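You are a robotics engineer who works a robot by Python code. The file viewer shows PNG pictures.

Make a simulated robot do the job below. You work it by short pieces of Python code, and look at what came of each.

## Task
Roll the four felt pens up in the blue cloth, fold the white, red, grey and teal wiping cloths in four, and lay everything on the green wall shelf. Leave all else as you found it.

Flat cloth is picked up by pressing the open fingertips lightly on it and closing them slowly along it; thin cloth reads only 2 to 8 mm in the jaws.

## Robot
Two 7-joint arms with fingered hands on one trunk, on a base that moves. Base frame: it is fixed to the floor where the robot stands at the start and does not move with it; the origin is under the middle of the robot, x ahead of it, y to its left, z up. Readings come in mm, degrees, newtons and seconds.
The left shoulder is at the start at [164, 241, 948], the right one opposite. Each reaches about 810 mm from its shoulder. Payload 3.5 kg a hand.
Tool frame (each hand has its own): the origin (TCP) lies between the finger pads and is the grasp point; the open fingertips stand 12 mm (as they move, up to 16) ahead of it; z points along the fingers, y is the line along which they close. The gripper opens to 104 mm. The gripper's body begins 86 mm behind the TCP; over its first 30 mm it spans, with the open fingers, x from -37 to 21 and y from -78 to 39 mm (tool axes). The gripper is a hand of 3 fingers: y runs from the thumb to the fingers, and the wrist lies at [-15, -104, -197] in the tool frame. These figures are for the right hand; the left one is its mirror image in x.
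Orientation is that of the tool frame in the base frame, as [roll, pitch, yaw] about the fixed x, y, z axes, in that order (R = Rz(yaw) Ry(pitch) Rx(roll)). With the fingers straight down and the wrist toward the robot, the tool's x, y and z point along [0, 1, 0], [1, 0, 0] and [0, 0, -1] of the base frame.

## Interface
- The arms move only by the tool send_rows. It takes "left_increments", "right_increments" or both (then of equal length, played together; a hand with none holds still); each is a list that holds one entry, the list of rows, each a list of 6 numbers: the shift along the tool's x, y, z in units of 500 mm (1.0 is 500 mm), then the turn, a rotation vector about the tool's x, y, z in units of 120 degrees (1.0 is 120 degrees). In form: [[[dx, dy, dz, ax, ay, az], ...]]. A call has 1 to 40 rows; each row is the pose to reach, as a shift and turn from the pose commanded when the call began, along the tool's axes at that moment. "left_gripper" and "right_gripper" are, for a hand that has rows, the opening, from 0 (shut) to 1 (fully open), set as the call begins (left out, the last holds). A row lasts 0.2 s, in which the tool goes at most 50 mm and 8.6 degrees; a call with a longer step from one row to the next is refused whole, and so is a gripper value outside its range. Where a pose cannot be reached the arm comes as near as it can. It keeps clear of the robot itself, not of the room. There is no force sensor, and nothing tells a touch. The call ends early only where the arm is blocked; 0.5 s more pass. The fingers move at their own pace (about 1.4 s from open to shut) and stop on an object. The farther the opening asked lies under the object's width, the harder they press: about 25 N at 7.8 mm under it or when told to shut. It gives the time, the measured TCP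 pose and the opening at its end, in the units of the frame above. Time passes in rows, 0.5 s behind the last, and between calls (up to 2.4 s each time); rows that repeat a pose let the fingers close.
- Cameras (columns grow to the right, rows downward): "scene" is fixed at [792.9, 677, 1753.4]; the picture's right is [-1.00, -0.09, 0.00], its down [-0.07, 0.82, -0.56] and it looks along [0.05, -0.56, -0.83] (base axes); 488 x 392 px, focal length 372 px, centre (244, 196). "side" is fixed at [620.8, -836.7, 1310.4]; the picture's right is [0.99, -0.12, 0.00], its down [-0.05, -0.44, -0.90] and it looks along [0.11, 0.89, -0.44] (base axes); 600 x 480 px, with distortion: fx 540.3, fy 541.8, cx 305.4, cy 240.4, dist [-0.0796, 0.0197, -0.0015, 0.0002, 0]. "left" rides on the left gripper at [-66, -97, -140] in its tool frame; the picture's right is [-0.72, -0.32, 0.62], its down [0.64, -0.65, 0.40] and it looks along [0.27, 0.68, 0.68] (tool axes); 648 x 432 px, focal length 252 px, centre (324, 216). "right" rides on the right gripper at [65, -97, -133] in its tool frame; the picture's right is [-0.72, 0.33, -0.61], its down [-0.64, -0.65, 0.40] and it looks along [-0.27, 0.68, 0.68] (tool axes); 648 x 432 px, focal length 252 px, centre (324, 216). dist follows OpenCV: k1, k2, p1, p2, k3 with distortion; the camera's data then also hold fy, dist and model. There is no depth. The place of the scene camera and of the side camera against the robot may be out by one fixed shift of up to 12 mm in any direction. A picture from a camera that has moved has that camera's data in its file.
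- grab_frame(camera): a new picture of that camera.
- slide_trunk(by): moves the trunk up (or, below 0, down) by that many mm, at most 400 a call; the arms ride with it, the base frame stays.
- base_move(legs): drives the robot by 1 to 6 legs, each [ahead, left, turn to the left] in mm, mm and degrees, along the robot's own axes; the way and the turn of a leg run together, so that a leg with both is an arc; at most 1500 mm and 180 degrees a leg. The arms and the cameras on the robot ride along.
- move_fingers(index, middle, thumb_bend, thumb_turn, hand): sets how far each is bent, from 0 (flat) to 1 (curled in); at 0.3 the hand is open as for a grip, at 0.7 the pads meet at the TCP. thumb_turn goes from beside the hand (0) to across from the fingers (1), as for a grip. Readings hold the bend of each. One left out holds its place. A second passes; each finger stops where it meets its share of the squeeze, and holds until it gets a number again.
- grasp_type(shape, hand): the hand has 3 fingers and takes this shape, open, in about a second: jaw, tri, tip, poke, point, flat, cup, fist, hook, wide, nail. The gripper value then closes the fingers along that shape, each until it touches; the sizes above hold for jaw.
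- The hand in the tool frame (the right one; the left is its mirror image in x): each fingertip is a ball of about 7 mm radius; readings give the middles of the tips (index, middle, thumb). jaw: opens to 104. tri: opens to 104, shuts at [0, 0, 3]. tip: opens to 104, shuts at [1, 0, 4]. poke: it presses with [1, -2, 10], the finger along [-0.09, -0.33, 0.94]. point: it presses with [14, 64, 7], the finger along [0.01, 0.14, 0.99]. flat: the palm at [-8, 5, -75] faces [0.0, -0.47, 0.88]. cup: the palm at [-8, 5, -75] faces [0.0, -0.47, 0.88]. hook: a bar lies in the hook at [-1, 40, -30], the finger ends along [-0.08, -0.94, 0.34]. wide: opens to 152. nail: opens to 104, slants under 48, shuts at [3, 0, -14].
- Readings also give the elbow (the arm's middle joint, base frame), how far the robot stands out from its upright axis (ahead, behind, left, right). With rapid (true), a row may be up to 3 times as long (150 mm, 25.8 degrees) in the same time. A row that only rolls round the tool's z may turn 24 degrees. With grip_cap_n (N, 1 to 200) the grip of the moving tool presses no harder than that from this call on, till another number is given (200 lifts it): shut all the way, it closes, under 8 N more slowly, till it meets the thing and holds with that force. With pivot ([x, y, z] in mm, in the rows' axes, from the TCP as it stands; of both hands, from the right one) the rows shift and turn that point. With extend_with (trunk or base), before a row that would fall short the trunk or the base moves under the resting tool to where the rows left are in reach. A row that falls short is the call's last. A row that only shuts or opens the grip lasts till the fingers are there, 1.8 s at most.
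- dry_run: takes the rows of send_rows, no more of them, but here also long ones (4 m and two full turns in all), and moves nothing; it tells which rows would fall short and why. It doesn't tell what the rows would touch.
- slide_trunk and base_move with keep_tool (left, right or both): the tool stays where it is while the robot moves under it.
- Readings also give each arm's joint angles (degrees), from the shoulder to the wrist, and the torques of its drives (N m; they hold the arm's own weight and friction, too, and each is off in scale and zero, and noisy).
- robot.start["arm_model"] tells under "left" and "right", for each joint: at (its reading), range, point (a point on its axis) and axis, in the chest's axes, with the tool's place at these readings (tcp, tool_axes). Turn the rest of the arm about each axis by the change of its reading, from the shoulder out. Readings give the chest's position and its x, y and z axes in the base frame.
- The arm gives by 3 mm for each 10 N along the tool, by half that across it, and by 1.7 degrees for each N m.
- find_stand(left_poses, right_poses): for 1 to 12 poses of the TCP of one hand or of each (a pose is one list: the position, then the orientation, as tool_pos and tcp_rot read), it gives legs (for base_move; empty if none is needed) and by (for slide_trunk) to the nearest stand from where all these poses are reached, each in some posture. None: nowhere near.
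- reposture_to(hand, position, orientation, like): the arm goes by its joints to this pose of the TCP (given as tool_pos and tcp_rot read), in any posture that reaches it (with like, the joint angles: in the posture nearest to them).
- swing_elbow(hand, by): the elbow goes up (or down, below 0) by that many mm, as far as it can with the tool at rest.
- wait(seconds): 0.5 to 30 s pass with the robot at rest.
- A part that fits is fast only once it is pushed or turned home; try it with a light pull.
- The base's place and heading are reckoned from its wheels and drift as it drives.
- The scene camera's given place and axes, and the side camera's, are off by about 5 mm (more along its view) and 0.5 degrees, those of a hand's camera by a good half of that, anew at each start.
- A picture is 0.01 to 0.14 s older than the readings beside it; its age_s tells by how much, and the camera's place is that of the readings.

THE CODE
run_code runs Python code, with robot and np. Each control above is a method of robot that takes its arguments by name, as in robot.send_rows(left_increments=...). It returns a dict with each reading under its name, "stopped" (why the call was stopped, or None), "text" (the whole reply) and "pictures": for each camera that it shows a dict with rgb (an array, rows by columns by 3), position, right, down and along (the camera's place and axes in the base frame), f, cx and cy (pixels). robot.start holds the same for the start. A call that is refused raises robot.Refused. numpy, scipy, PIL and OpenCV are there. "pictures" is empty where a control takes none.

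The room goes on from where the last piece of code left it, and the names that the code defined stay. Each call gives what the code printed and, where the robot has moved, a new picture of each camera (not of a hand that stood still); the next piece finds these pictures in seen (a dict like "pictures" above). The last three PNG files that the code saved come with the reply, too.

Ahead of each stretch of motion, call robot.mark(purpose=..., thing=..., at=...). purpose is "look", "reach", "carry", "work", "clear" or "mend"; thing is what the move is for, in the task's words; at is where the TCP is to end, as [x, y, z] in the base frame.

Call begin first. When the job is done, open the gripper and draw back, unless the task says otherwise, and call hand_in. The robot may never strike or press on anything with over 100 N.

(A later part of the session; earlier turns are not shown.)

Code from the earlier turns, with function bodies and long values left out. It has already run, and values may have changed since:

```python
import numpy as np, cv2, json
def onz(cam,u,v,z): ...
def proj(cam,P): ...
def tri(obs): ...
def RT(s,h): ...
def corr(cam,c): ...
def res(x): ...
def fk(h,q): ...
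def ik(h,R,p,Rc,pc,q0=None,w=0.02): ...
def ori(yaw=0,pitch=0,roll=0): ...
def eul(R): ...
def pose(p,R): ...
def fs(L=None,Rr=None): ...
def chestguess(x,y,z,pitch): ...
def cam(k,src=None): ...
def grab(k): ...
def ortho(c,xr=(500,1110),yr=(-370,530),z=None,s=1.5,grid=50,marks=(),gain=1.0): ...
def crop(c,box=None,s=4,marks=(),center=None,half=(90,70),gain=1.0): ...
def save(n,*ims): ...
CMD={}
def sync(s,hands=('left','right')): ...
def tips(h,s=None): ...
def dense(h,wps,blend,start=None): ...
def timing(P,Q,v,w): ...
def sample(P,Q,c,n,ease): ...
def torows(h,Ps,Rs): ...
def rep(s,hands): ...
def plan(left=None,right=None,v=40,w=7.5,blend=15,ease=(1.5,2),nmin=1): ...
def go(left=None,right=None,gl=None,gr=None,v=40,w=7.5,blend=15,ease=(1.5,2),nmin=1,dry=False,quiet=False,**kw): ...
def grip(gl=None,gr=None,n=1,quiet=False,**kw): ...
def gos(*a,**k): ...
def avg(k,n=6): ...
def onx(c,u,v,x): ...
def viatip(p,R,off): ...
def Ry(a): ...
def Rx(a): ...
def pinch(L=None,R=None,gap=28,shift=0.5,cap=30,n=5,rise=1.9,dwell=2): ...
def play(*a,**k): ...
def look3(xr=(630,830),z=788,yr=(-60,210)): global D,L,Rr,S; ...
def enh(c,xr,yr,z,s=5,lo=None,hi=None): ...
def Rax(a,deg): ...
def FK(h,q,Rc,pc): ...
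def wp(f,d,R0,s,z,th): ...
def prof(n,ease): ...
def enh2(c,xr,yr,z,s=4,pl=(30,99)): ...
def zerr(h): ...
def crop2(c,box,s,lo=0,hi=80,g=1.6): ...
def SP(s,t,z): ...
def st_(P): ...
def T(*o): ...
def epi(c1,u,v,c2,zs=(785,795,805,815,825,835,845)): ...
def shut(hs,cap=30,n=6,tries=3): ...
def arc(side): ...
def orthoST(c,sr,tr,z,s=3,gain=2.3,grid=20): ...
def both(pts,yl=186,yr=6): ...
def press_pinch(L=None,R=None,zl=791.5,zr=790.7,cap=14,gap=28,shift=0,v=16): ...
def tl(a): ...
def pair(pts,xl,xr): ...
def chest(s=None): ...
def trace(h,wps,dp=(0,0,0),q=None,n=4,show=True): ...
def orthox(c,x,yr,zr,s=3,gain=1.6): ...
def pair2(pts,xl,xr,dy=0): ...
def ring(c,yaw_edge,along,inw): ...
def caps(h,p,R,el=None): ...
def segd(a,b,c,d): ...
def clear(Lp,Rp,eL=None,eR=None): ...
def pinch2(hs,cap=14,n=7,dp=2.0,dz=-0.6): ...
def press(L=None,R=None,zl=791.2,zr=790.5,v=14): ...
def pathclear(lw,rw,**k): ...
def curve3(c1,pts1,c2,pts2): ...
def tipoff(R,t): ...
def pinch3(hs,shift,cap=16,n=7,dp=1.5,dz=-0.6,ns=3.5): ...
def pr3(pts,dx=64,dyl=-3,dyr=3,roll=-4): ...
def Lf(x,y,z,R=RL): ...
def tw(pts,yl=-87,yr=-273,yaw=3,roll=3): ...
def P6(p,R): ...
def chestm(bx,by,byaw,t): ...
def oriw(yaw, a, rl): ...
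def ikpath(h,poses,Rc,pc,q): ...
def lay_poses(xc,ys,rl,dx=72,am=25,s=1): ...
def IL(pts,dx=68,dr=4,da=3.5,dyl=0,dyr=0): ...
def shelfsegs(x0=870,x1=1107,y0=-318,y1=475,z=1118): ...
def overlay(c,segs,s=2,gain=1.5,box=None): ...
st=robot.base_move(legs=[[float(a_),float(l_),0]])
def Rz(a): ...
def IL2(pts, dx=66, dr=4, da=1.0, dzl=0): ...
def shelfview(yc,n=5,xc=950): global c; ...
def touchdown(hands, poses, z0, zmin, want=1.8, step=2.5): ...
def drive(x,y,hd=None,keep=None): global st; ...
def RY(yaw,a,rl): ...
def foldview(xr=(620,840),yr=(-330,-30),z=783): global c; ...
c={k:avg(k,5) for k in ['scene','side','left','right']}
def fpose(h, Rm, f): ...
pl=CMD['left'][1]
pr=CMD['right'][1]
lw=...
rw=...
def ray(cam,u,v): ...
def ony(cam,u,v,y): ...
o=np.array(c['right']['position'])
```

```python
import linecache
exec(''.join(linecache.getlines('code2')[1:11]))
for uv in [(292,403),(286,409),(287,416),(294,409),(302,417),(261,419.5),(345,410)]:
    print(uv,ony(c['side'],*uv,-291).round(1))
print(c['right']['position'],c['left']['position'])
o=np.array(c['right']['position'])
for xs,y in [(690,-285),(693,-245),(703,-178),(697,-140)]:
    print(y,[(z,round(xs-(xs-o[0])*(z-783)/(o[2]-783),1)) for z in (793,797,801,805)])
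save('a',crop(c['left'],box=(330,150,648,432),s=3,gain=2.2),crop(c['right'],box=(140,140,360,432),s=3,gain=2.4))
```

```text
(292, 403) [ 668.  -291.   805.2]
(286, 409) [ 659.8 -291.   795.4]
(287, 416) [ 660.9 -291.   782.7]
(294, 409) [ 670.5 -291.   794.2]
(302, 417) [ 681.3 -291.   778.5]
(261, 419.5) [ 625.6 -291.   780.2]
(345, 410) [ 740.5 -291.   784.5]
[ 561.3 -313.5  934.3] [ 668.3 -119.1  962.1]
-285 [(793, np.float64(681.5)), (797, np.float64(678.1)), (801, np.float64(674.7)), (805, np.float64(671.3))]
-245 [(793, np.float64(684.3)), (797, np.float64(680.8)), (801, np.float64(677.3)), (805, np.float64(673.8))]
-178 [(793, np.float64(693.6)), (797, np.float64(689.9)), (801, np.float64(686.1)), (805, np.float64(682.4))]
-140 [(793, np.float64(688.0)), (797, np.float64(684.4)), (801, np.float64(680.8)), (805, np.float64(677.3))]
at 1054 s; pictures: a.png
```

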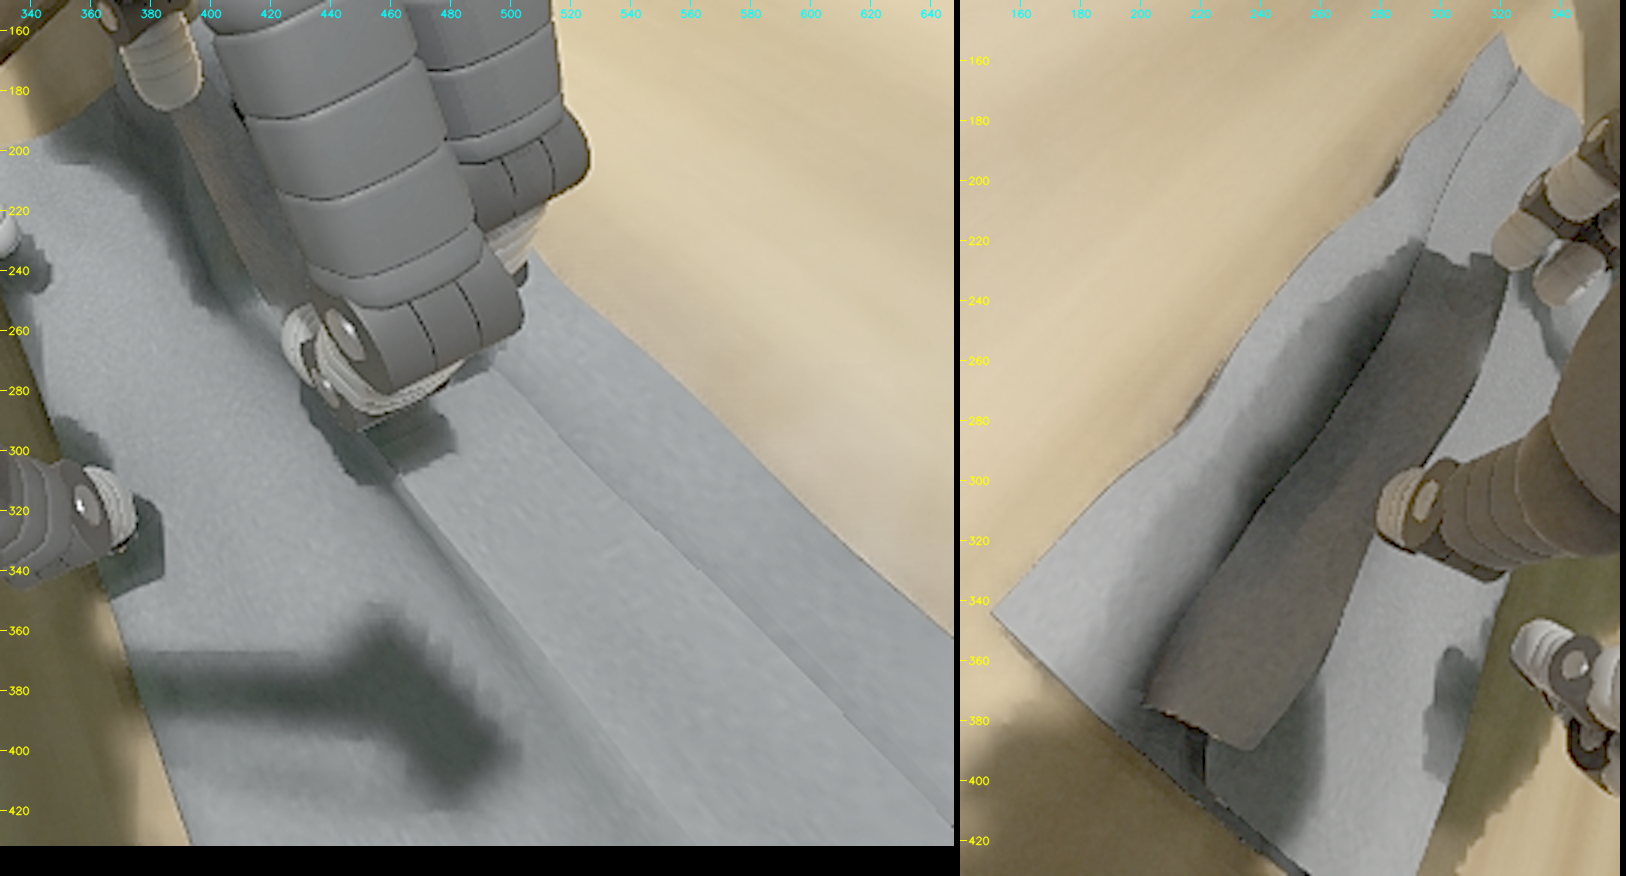

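```python
robot.mark(purpose='mend',thing='grey wiping cloth',at=[683,-212,793])
RR=Rz(-11)@oriw(90,0.5,16); RL=ori(-90,1,0)
ft=np.array(st['right_fingertips'])
def tpose(Rm,th): return (tuple(np.array(th,float)-Rm@ft[2]),Rm)
p,_=tpose(RR,(674,-250,812)); print(p,(ft@RR.T+p).round(1))
lw=[((731,-212,805),RL),((731,-212,797),RL)]
rw=[tpose(RR,(673,-250,820)),tpose(RR,(674,-250,815))]
print(pathclear(lw,rw,v=8), pathclear([((731,-212,791),RL)],[tpose(RR,(682,-250,790))],v=8))
```

```text
(np.float64(680.232940139579), np.float64(-212.32651242267372), np.float64(815.3687966660914)) [[ 682.8 -173.7  810.3]
 [ 699.2 -177.4  814.9]
 [ 674.  -250.   812. ]]
(11, 'cam', 'back', 4) (5, 'th2', 'f2', 6)
at 1054 s; pictures: none, as the robot has not moved
```

```python
st=robot.move_fingers(middle=0.12,hand='right'); print(st['right_fingertips'],st['right_bend'])
RR=Rz(-11)@oriw(90,1.8,19)
ft=np.array(st['right_fingertips'])
lw=[((732,-214,805),RL),((732,-214,794),RL),((732,-214,793),RL)]
rw=[tpose(RR,(673,-250,820)),tpose(RR,(674,-250,811)),tpose(RR,(678.5,-250,802)),tpose(RR,(681,-250,792.5))]
print((ft@RR.T+rw[-1][0]).round(1))
gos(lw,rw,v=6,w=5,blend=4)
print([round(zerr(h),1) for h in ('left','right')],tips('left'),tips('right'))
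foldview(xr=(600,820))
```

```text
[[6.1, 38.4, 3.9], [-11.6, 70.4, -0.4], [-0.1, -38.2, 3.2]] [0.46, 0.24, 0.45, 0.99]
[[ 689.3 -173.6  792.1]
 [ 710.1 -145.2  802.9]
 [ 681.  -250.   792.5]]
left p [ 731.3 -213.5  793.5] err [-0.7  0.5  0.5] rot err 0.2 w 61.6 q [68, -12, -93, 34, 105, -44, -59] tipz [790.3 791.3 790.1]
right p [ 686.5 -211.7  797.3] err [-0.3  0.6  0.7] rot err 0.2 w 61.9 q [68, 48, -104, 105, 44, -22, -6] tipz [792.7 807.3 793.3]
[np.float64(0.5), np.float64(0.7)] [[ 725.  -251.1  790.3]
 [ 741.9 -252.1  791.3]
 [ 731.2 -175.1  790.1]] [[ 689.1 -173.   792.7]
 [ 711.1 -125.6  807.3]
 [ 680.7 -249.4  793.3]]
at 1057 s; pictures: scene, right, left, side, a.png, b.png
```

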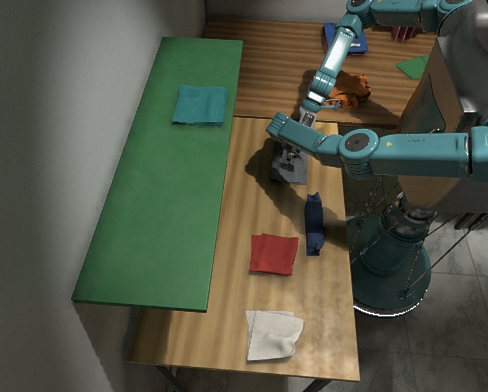

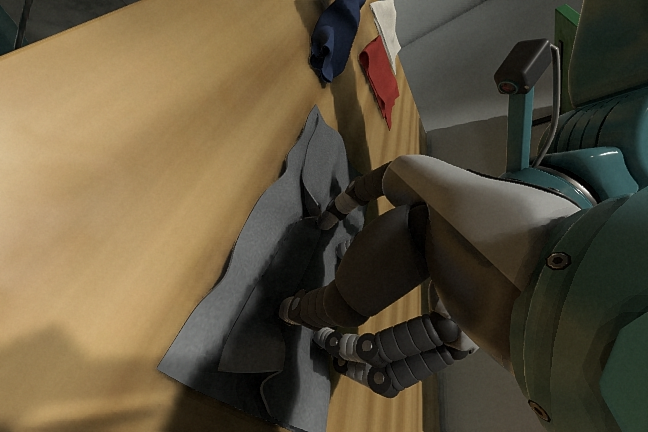

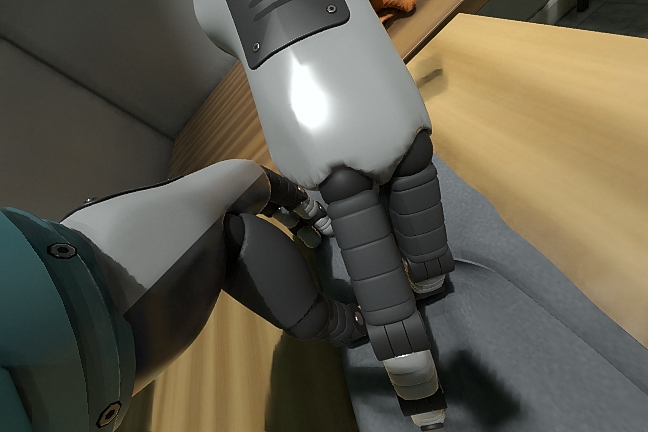

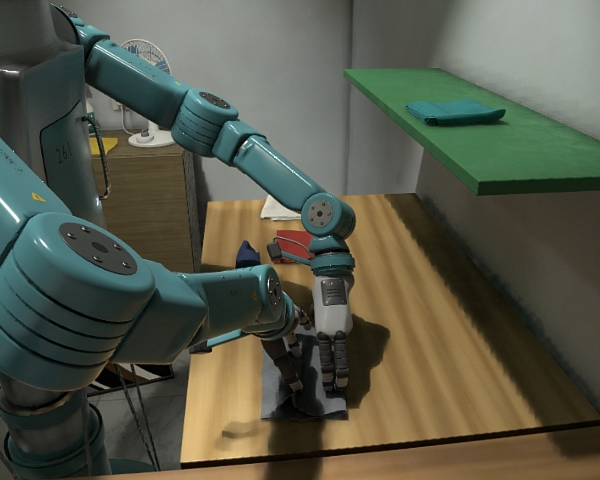

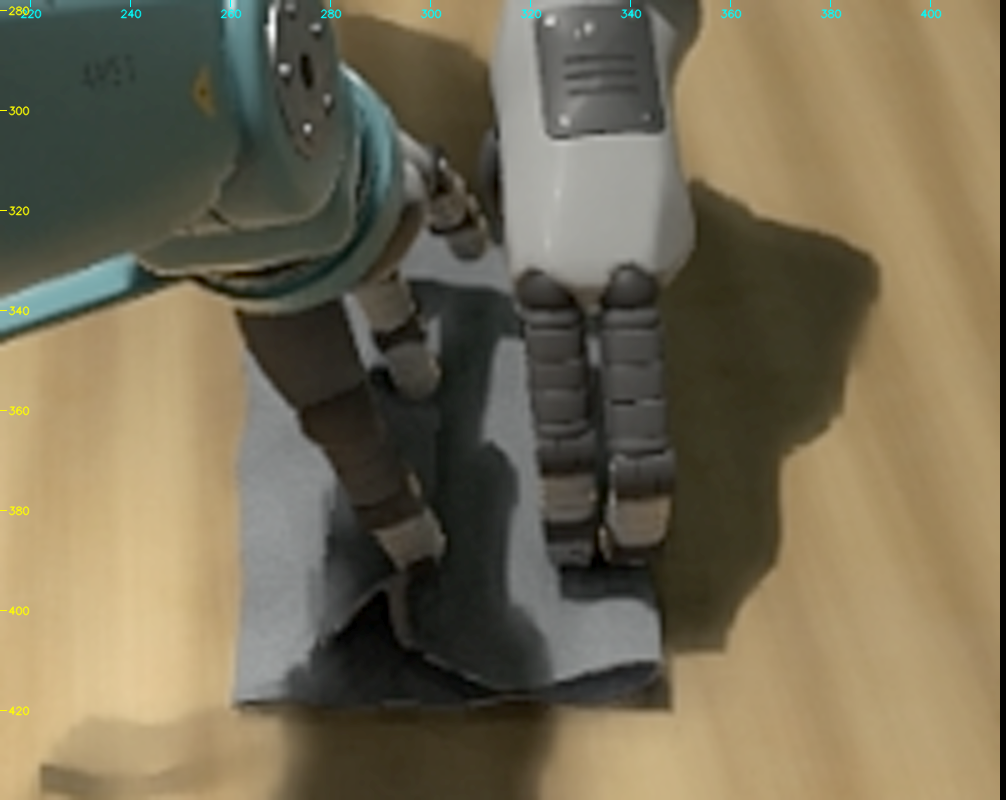

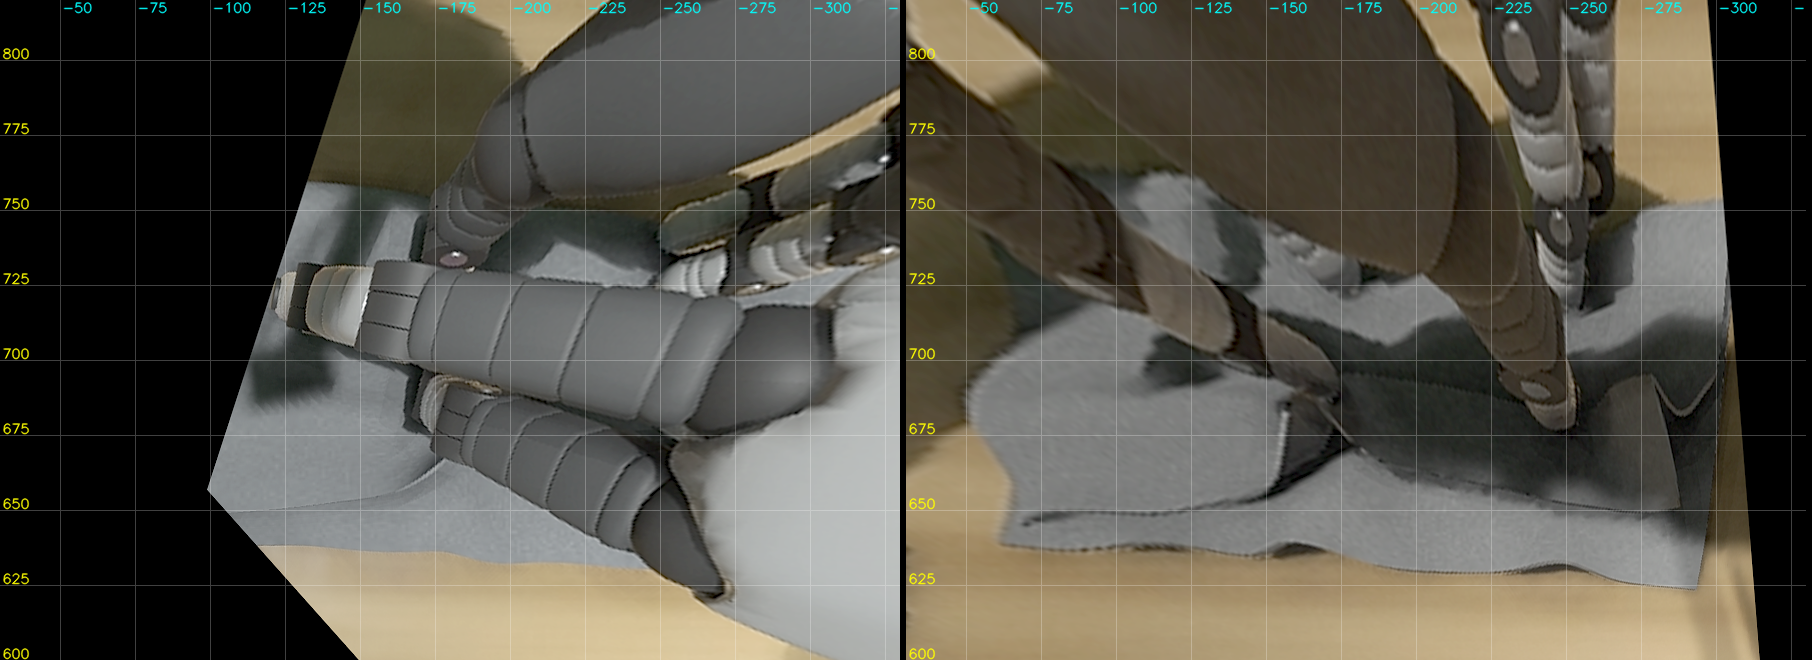

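```python
robot.mark(purpose='mend',thing='grey wiping cloth',at=[666,-212,795])
go([((732,-214,790.3),RL)],None,v=3,ease=(1,1),quiet=True)
rw=[tpose(RR,(672,-250,791.3)),tpose(RR,(661,-250,790.5))]
go(None,rw,v=4,blend=2,ease=(1,1))
print([round(zerr(h),1) for h in ('left','right')],tips('left'),tips('right'))
foldview(xr=(600,820))
```

```text
right p [ 666.1 -211.8  795.3] err [-0.7  0.5  0.7] rot err 0.1 w 61.9 q [64, 50, -101, 109, 38, -25, -3] tipz [790.7 805.5 791.2]
[np.float64(3.3), np.float64(0.7)] [[ 725.4 -251.6  790.3]
 [ 742.3 -252.6  791.3]
 [ 731.9 -174.4  788.7]] [[ 668.7 -173.1  790.7]
 [ 690.6 -125.7  805.5]
 [ 660.3 -249.5  791.2]]
at 1059 s; pictures: scene, right, side, a.png, b.png
```

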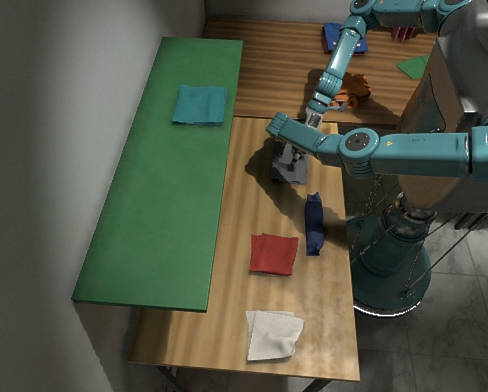

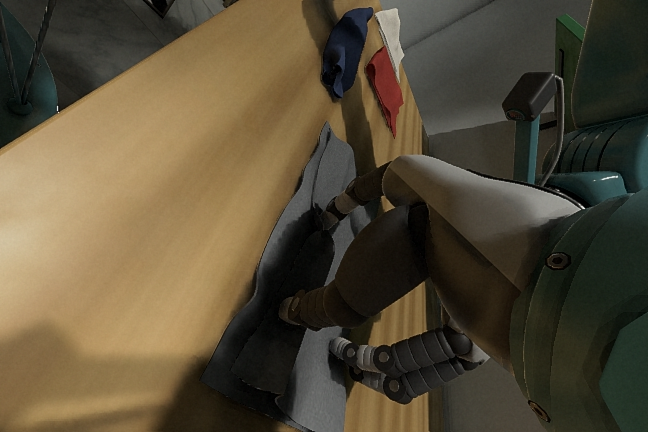

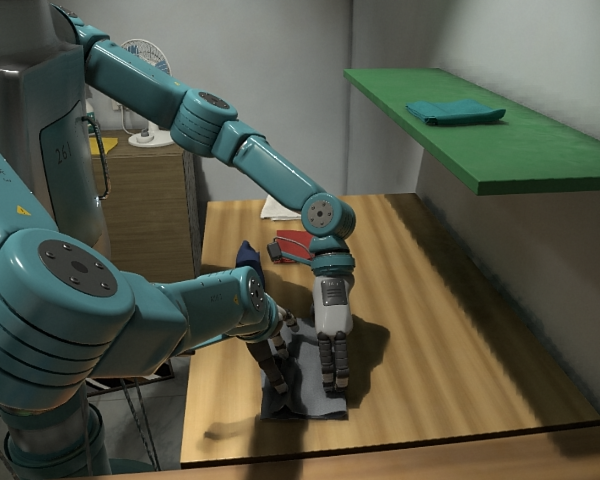

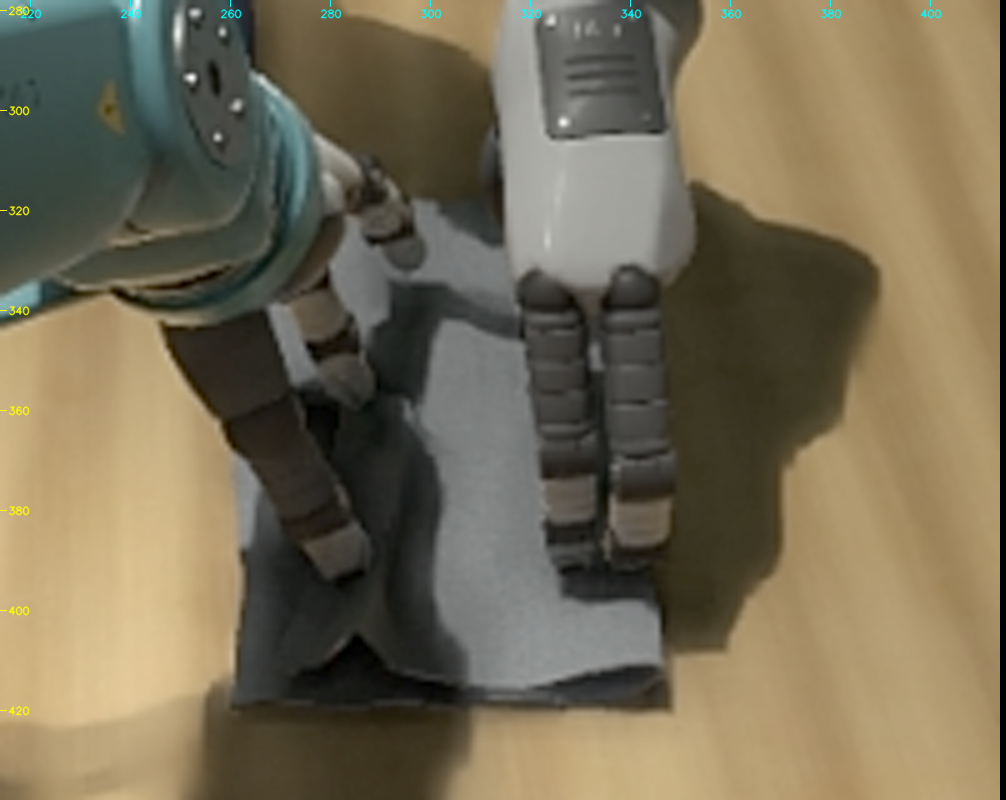

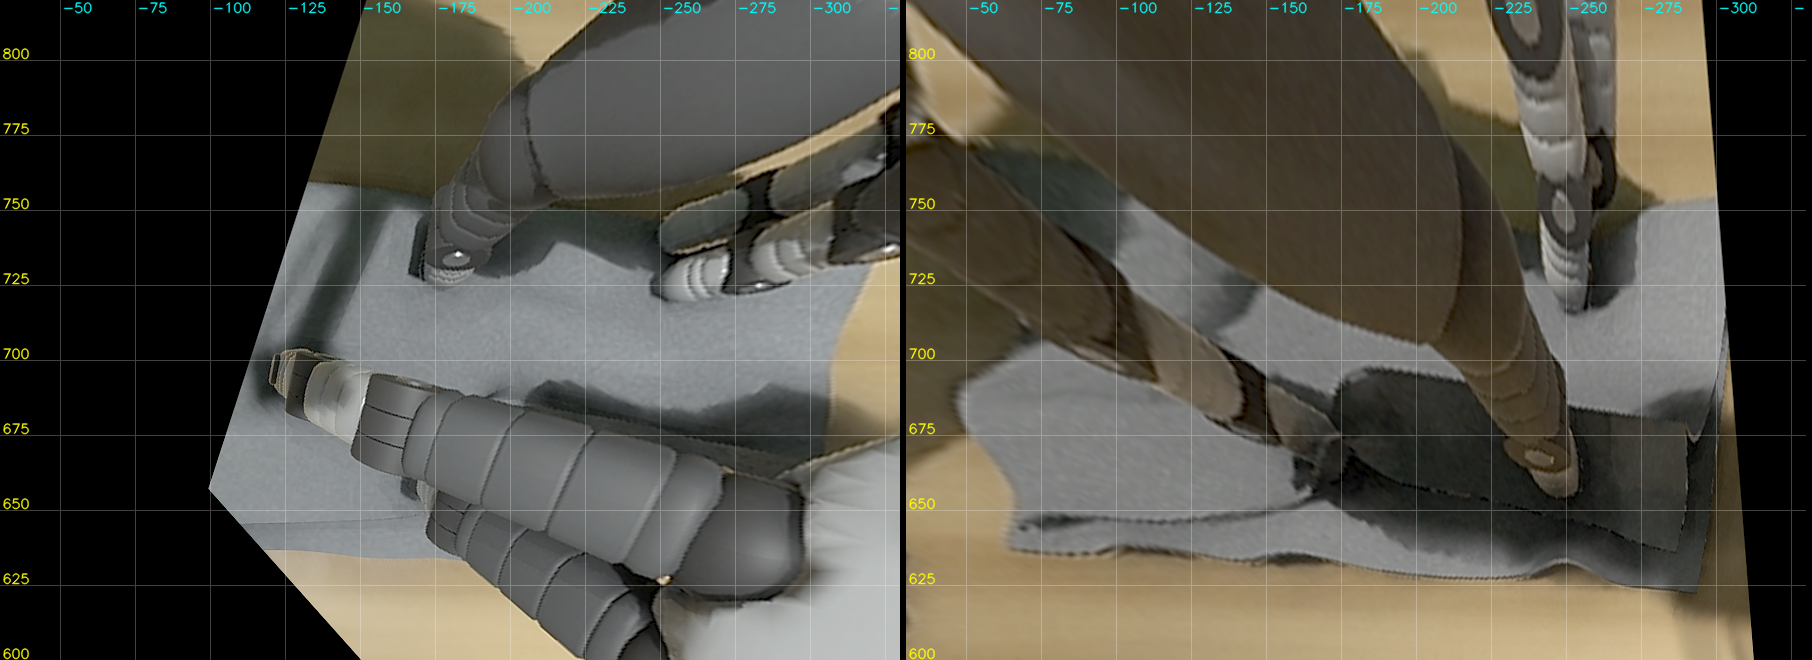

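```python
save('a',crop(c['right'],box=(230,110,380,290),s=5,gain=2.6),crop(c['right'],box=(190,260,340,432),s=5,gain=2.8))
save('b',crop(c['left'],box=(380,150,648,432),s=3.3,gain=2.2))
```

```text
at 1059 s; pictures: a.png, b.png
```

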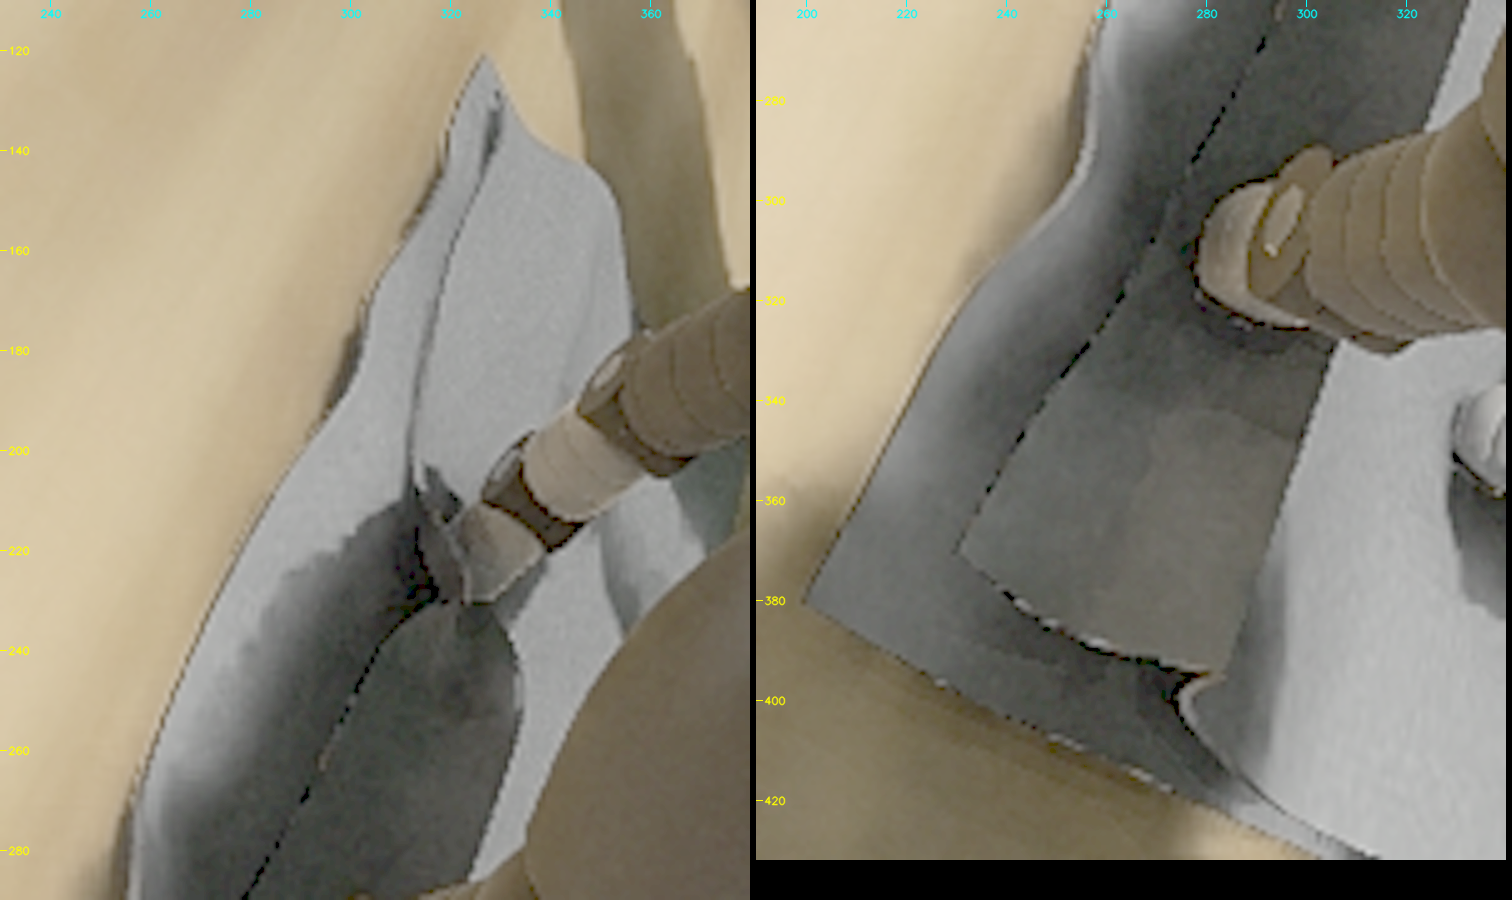

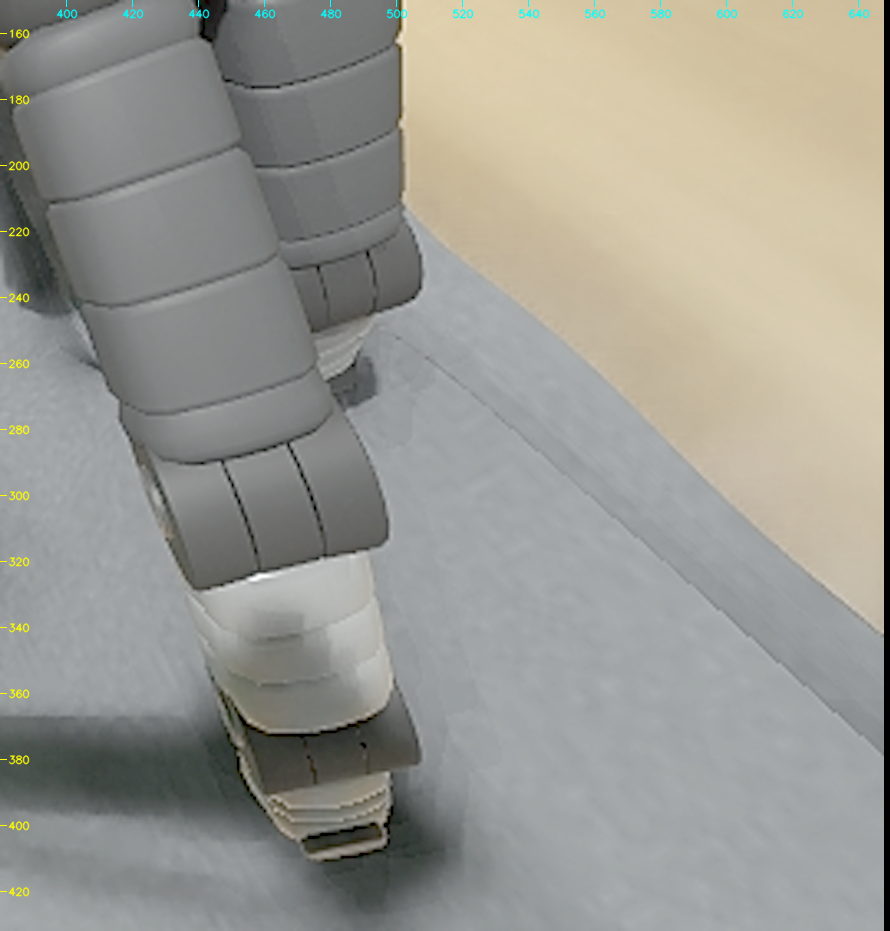

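```python
rw=[tpose(RR,(660.5,-250,788.6)),tpose(RR,(647,-250,788.3))]
go(None,rw,v=3.5,blend=1,ease=(1,1))
print([round(zerr(h),1) for h in ('left','right')],tips('left'),tips('right'))
foldview(xr=(600,820))
save('c',crop(c['right'],box=(200,110,380,432),s=3,gain=2.8))
```

```text
right p [ 652.6 -211.8  793.4] err [-0.2  0.5  1. ] rot err 0.1 w 62.2 q [62, 51, -100, 111, 35, -26, -2] tipz [788.8 803.6 790. ]
[np.float64(3.3), np.float64(1.0)] [[ 725.3 -245.5  790.2]
 [ 743.2 -243.3  790.6]
 [ 732.7 -183.7  789.7]] [[ 655.2 -173.1  788.8]
 [ 677.1 -125.7  803.6]
 [ 647.4 -250.3  790. ]]
at 1061 s; pictures: scene, right, left, side, a.png, b.png, c.png
```

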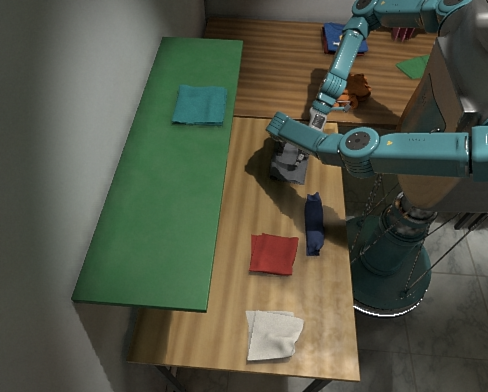

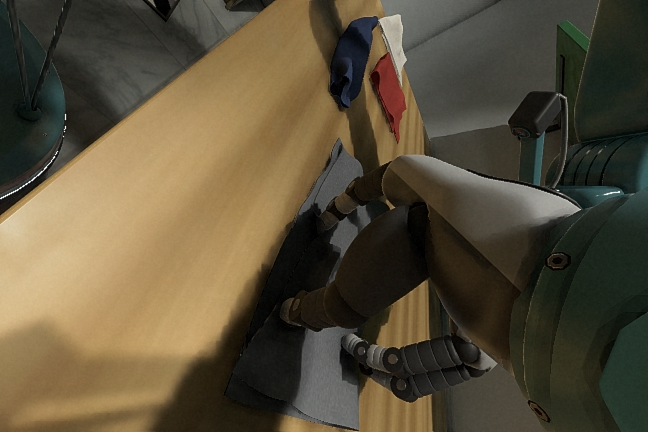

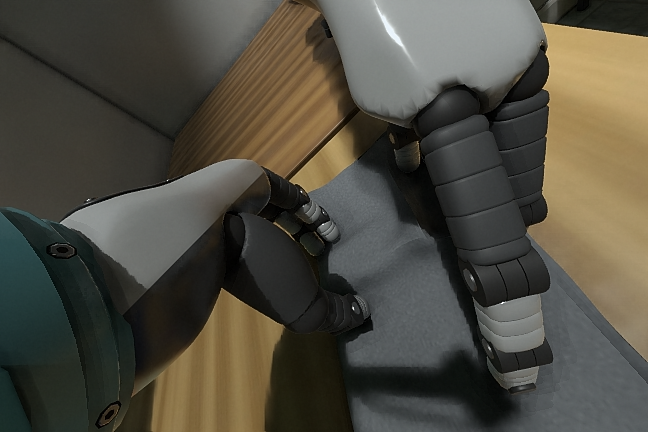

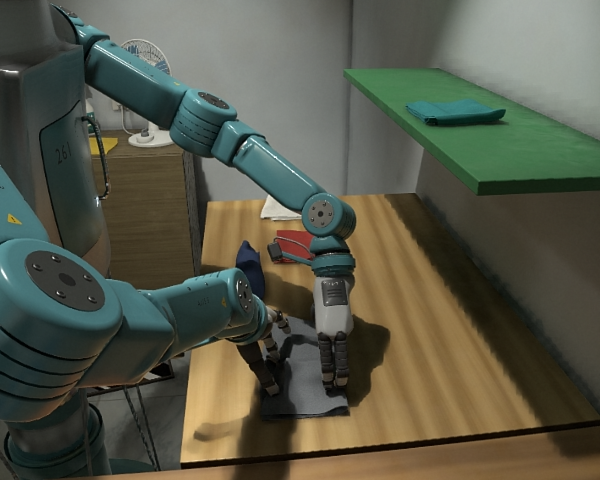

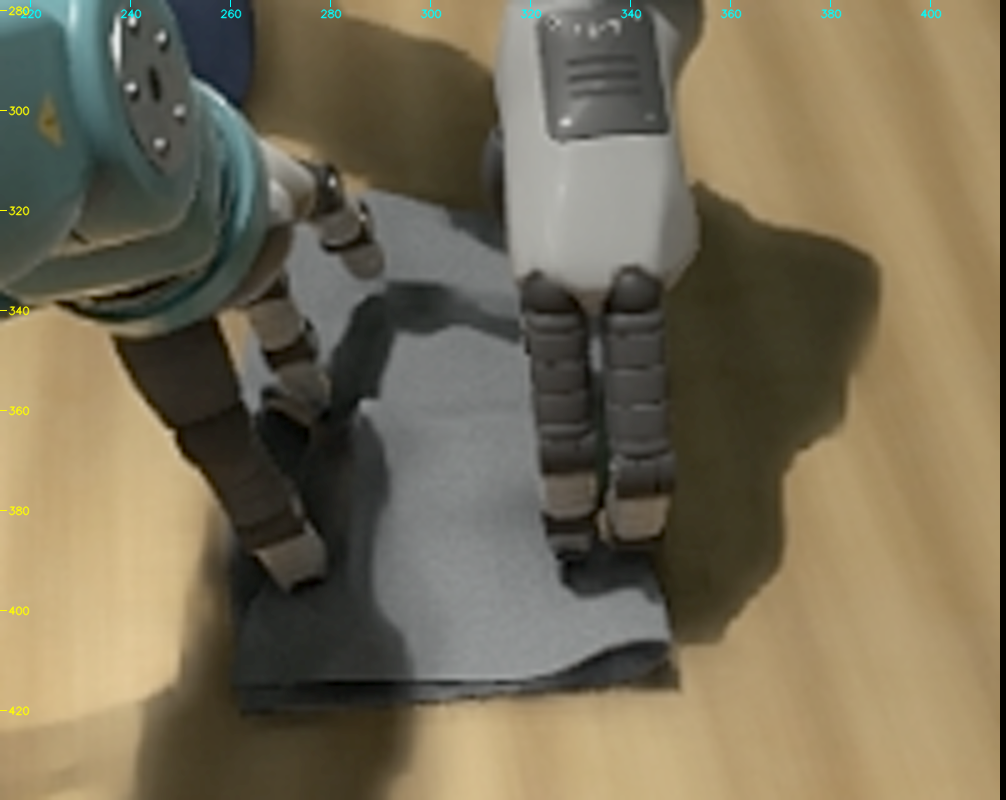

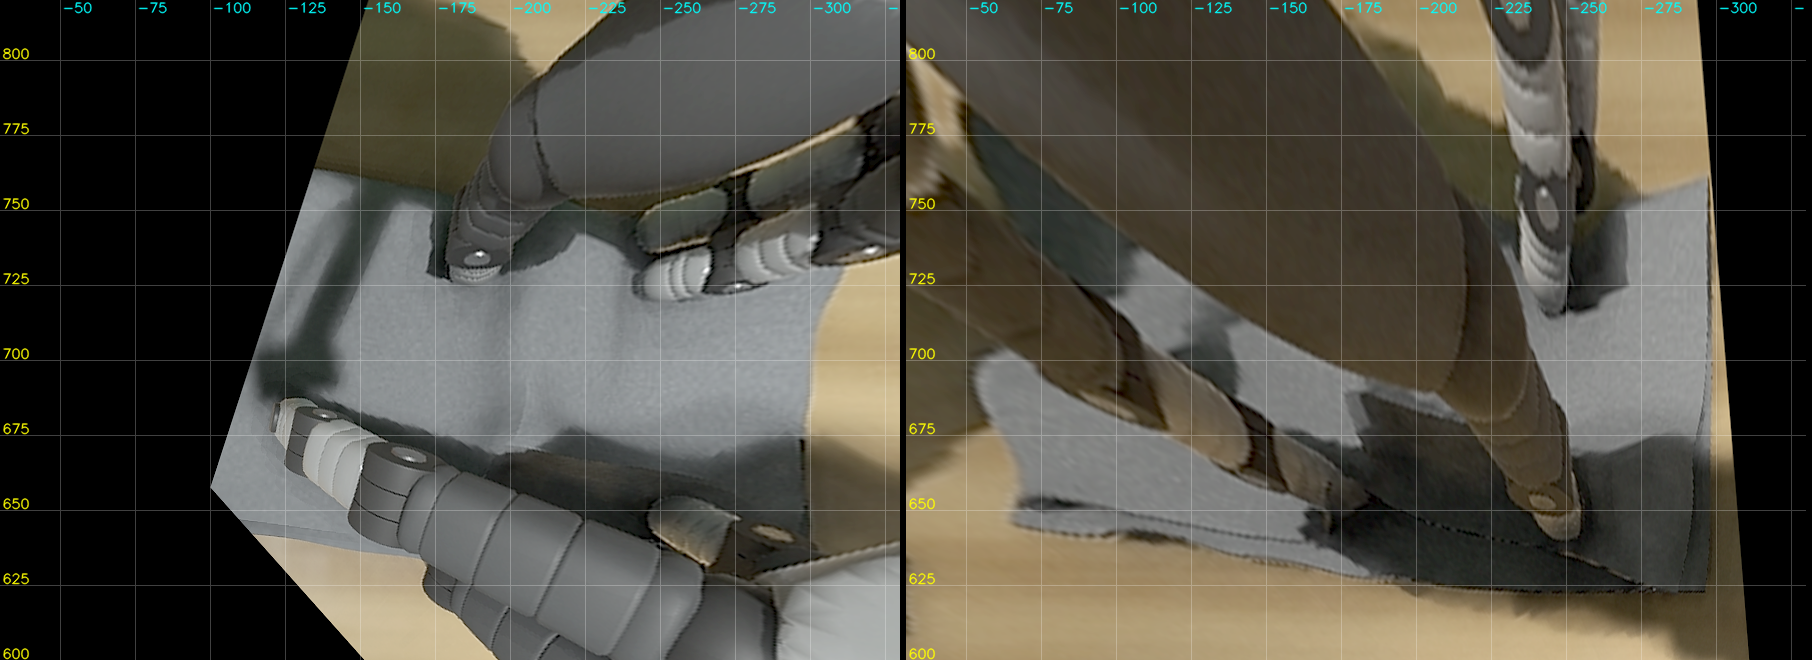

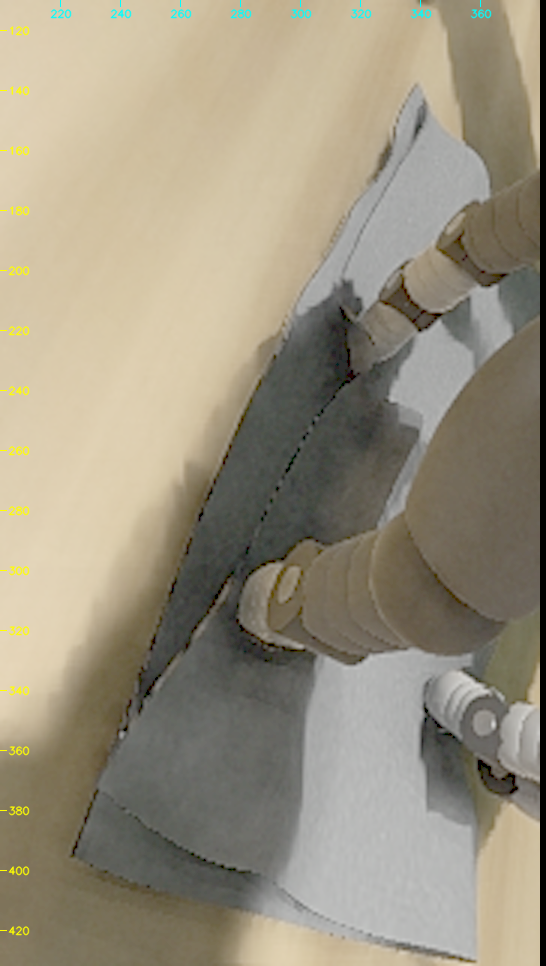

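```python
robot.mark(purpose='reach',thing='grey wiping cloth',at=[730,-180,826])
pr=CMD['right'][1]
lw=[((732,-214,806),RL),((731,-181,826),Rz(-5)@ori(-90,1,0))]
rw=[((pr[0],pr[1],808),RR),((664,-175,826),Rz(-5)@ori(90,1,-4))]
print(pathclear(lw,rw,v=14))
gos(lw,rw,v=12,w=6,blend=8)
foldview(xr=(600,820))
save('c',crop(c['right'],box=(150,110,380,432),s=3,gain=2.8),crop(c['left'],box=(300,150,648,432),s=3,gain=2.2))
```

```text
(18, 'back', 'back', 5)
left p [ 731.1 -180.3  826.2] err [0.1 0.7 0.2] rot err 0.2 w 62.4 q [72, -2, -92, 50, 104, -48, -57] tipz [822.6 822.4 823.2]
right p [ 663.7 -174.3  826.2] err [-0.3  0.7  0.2] rot err 0.2 w 62.2 q [84, 40, -116, 102, 90, -23, -32] tipz [822.5 832.9 822.8]
at 1063 s; pictures: scene, right, left, side, a.png, b.png, c.png
```

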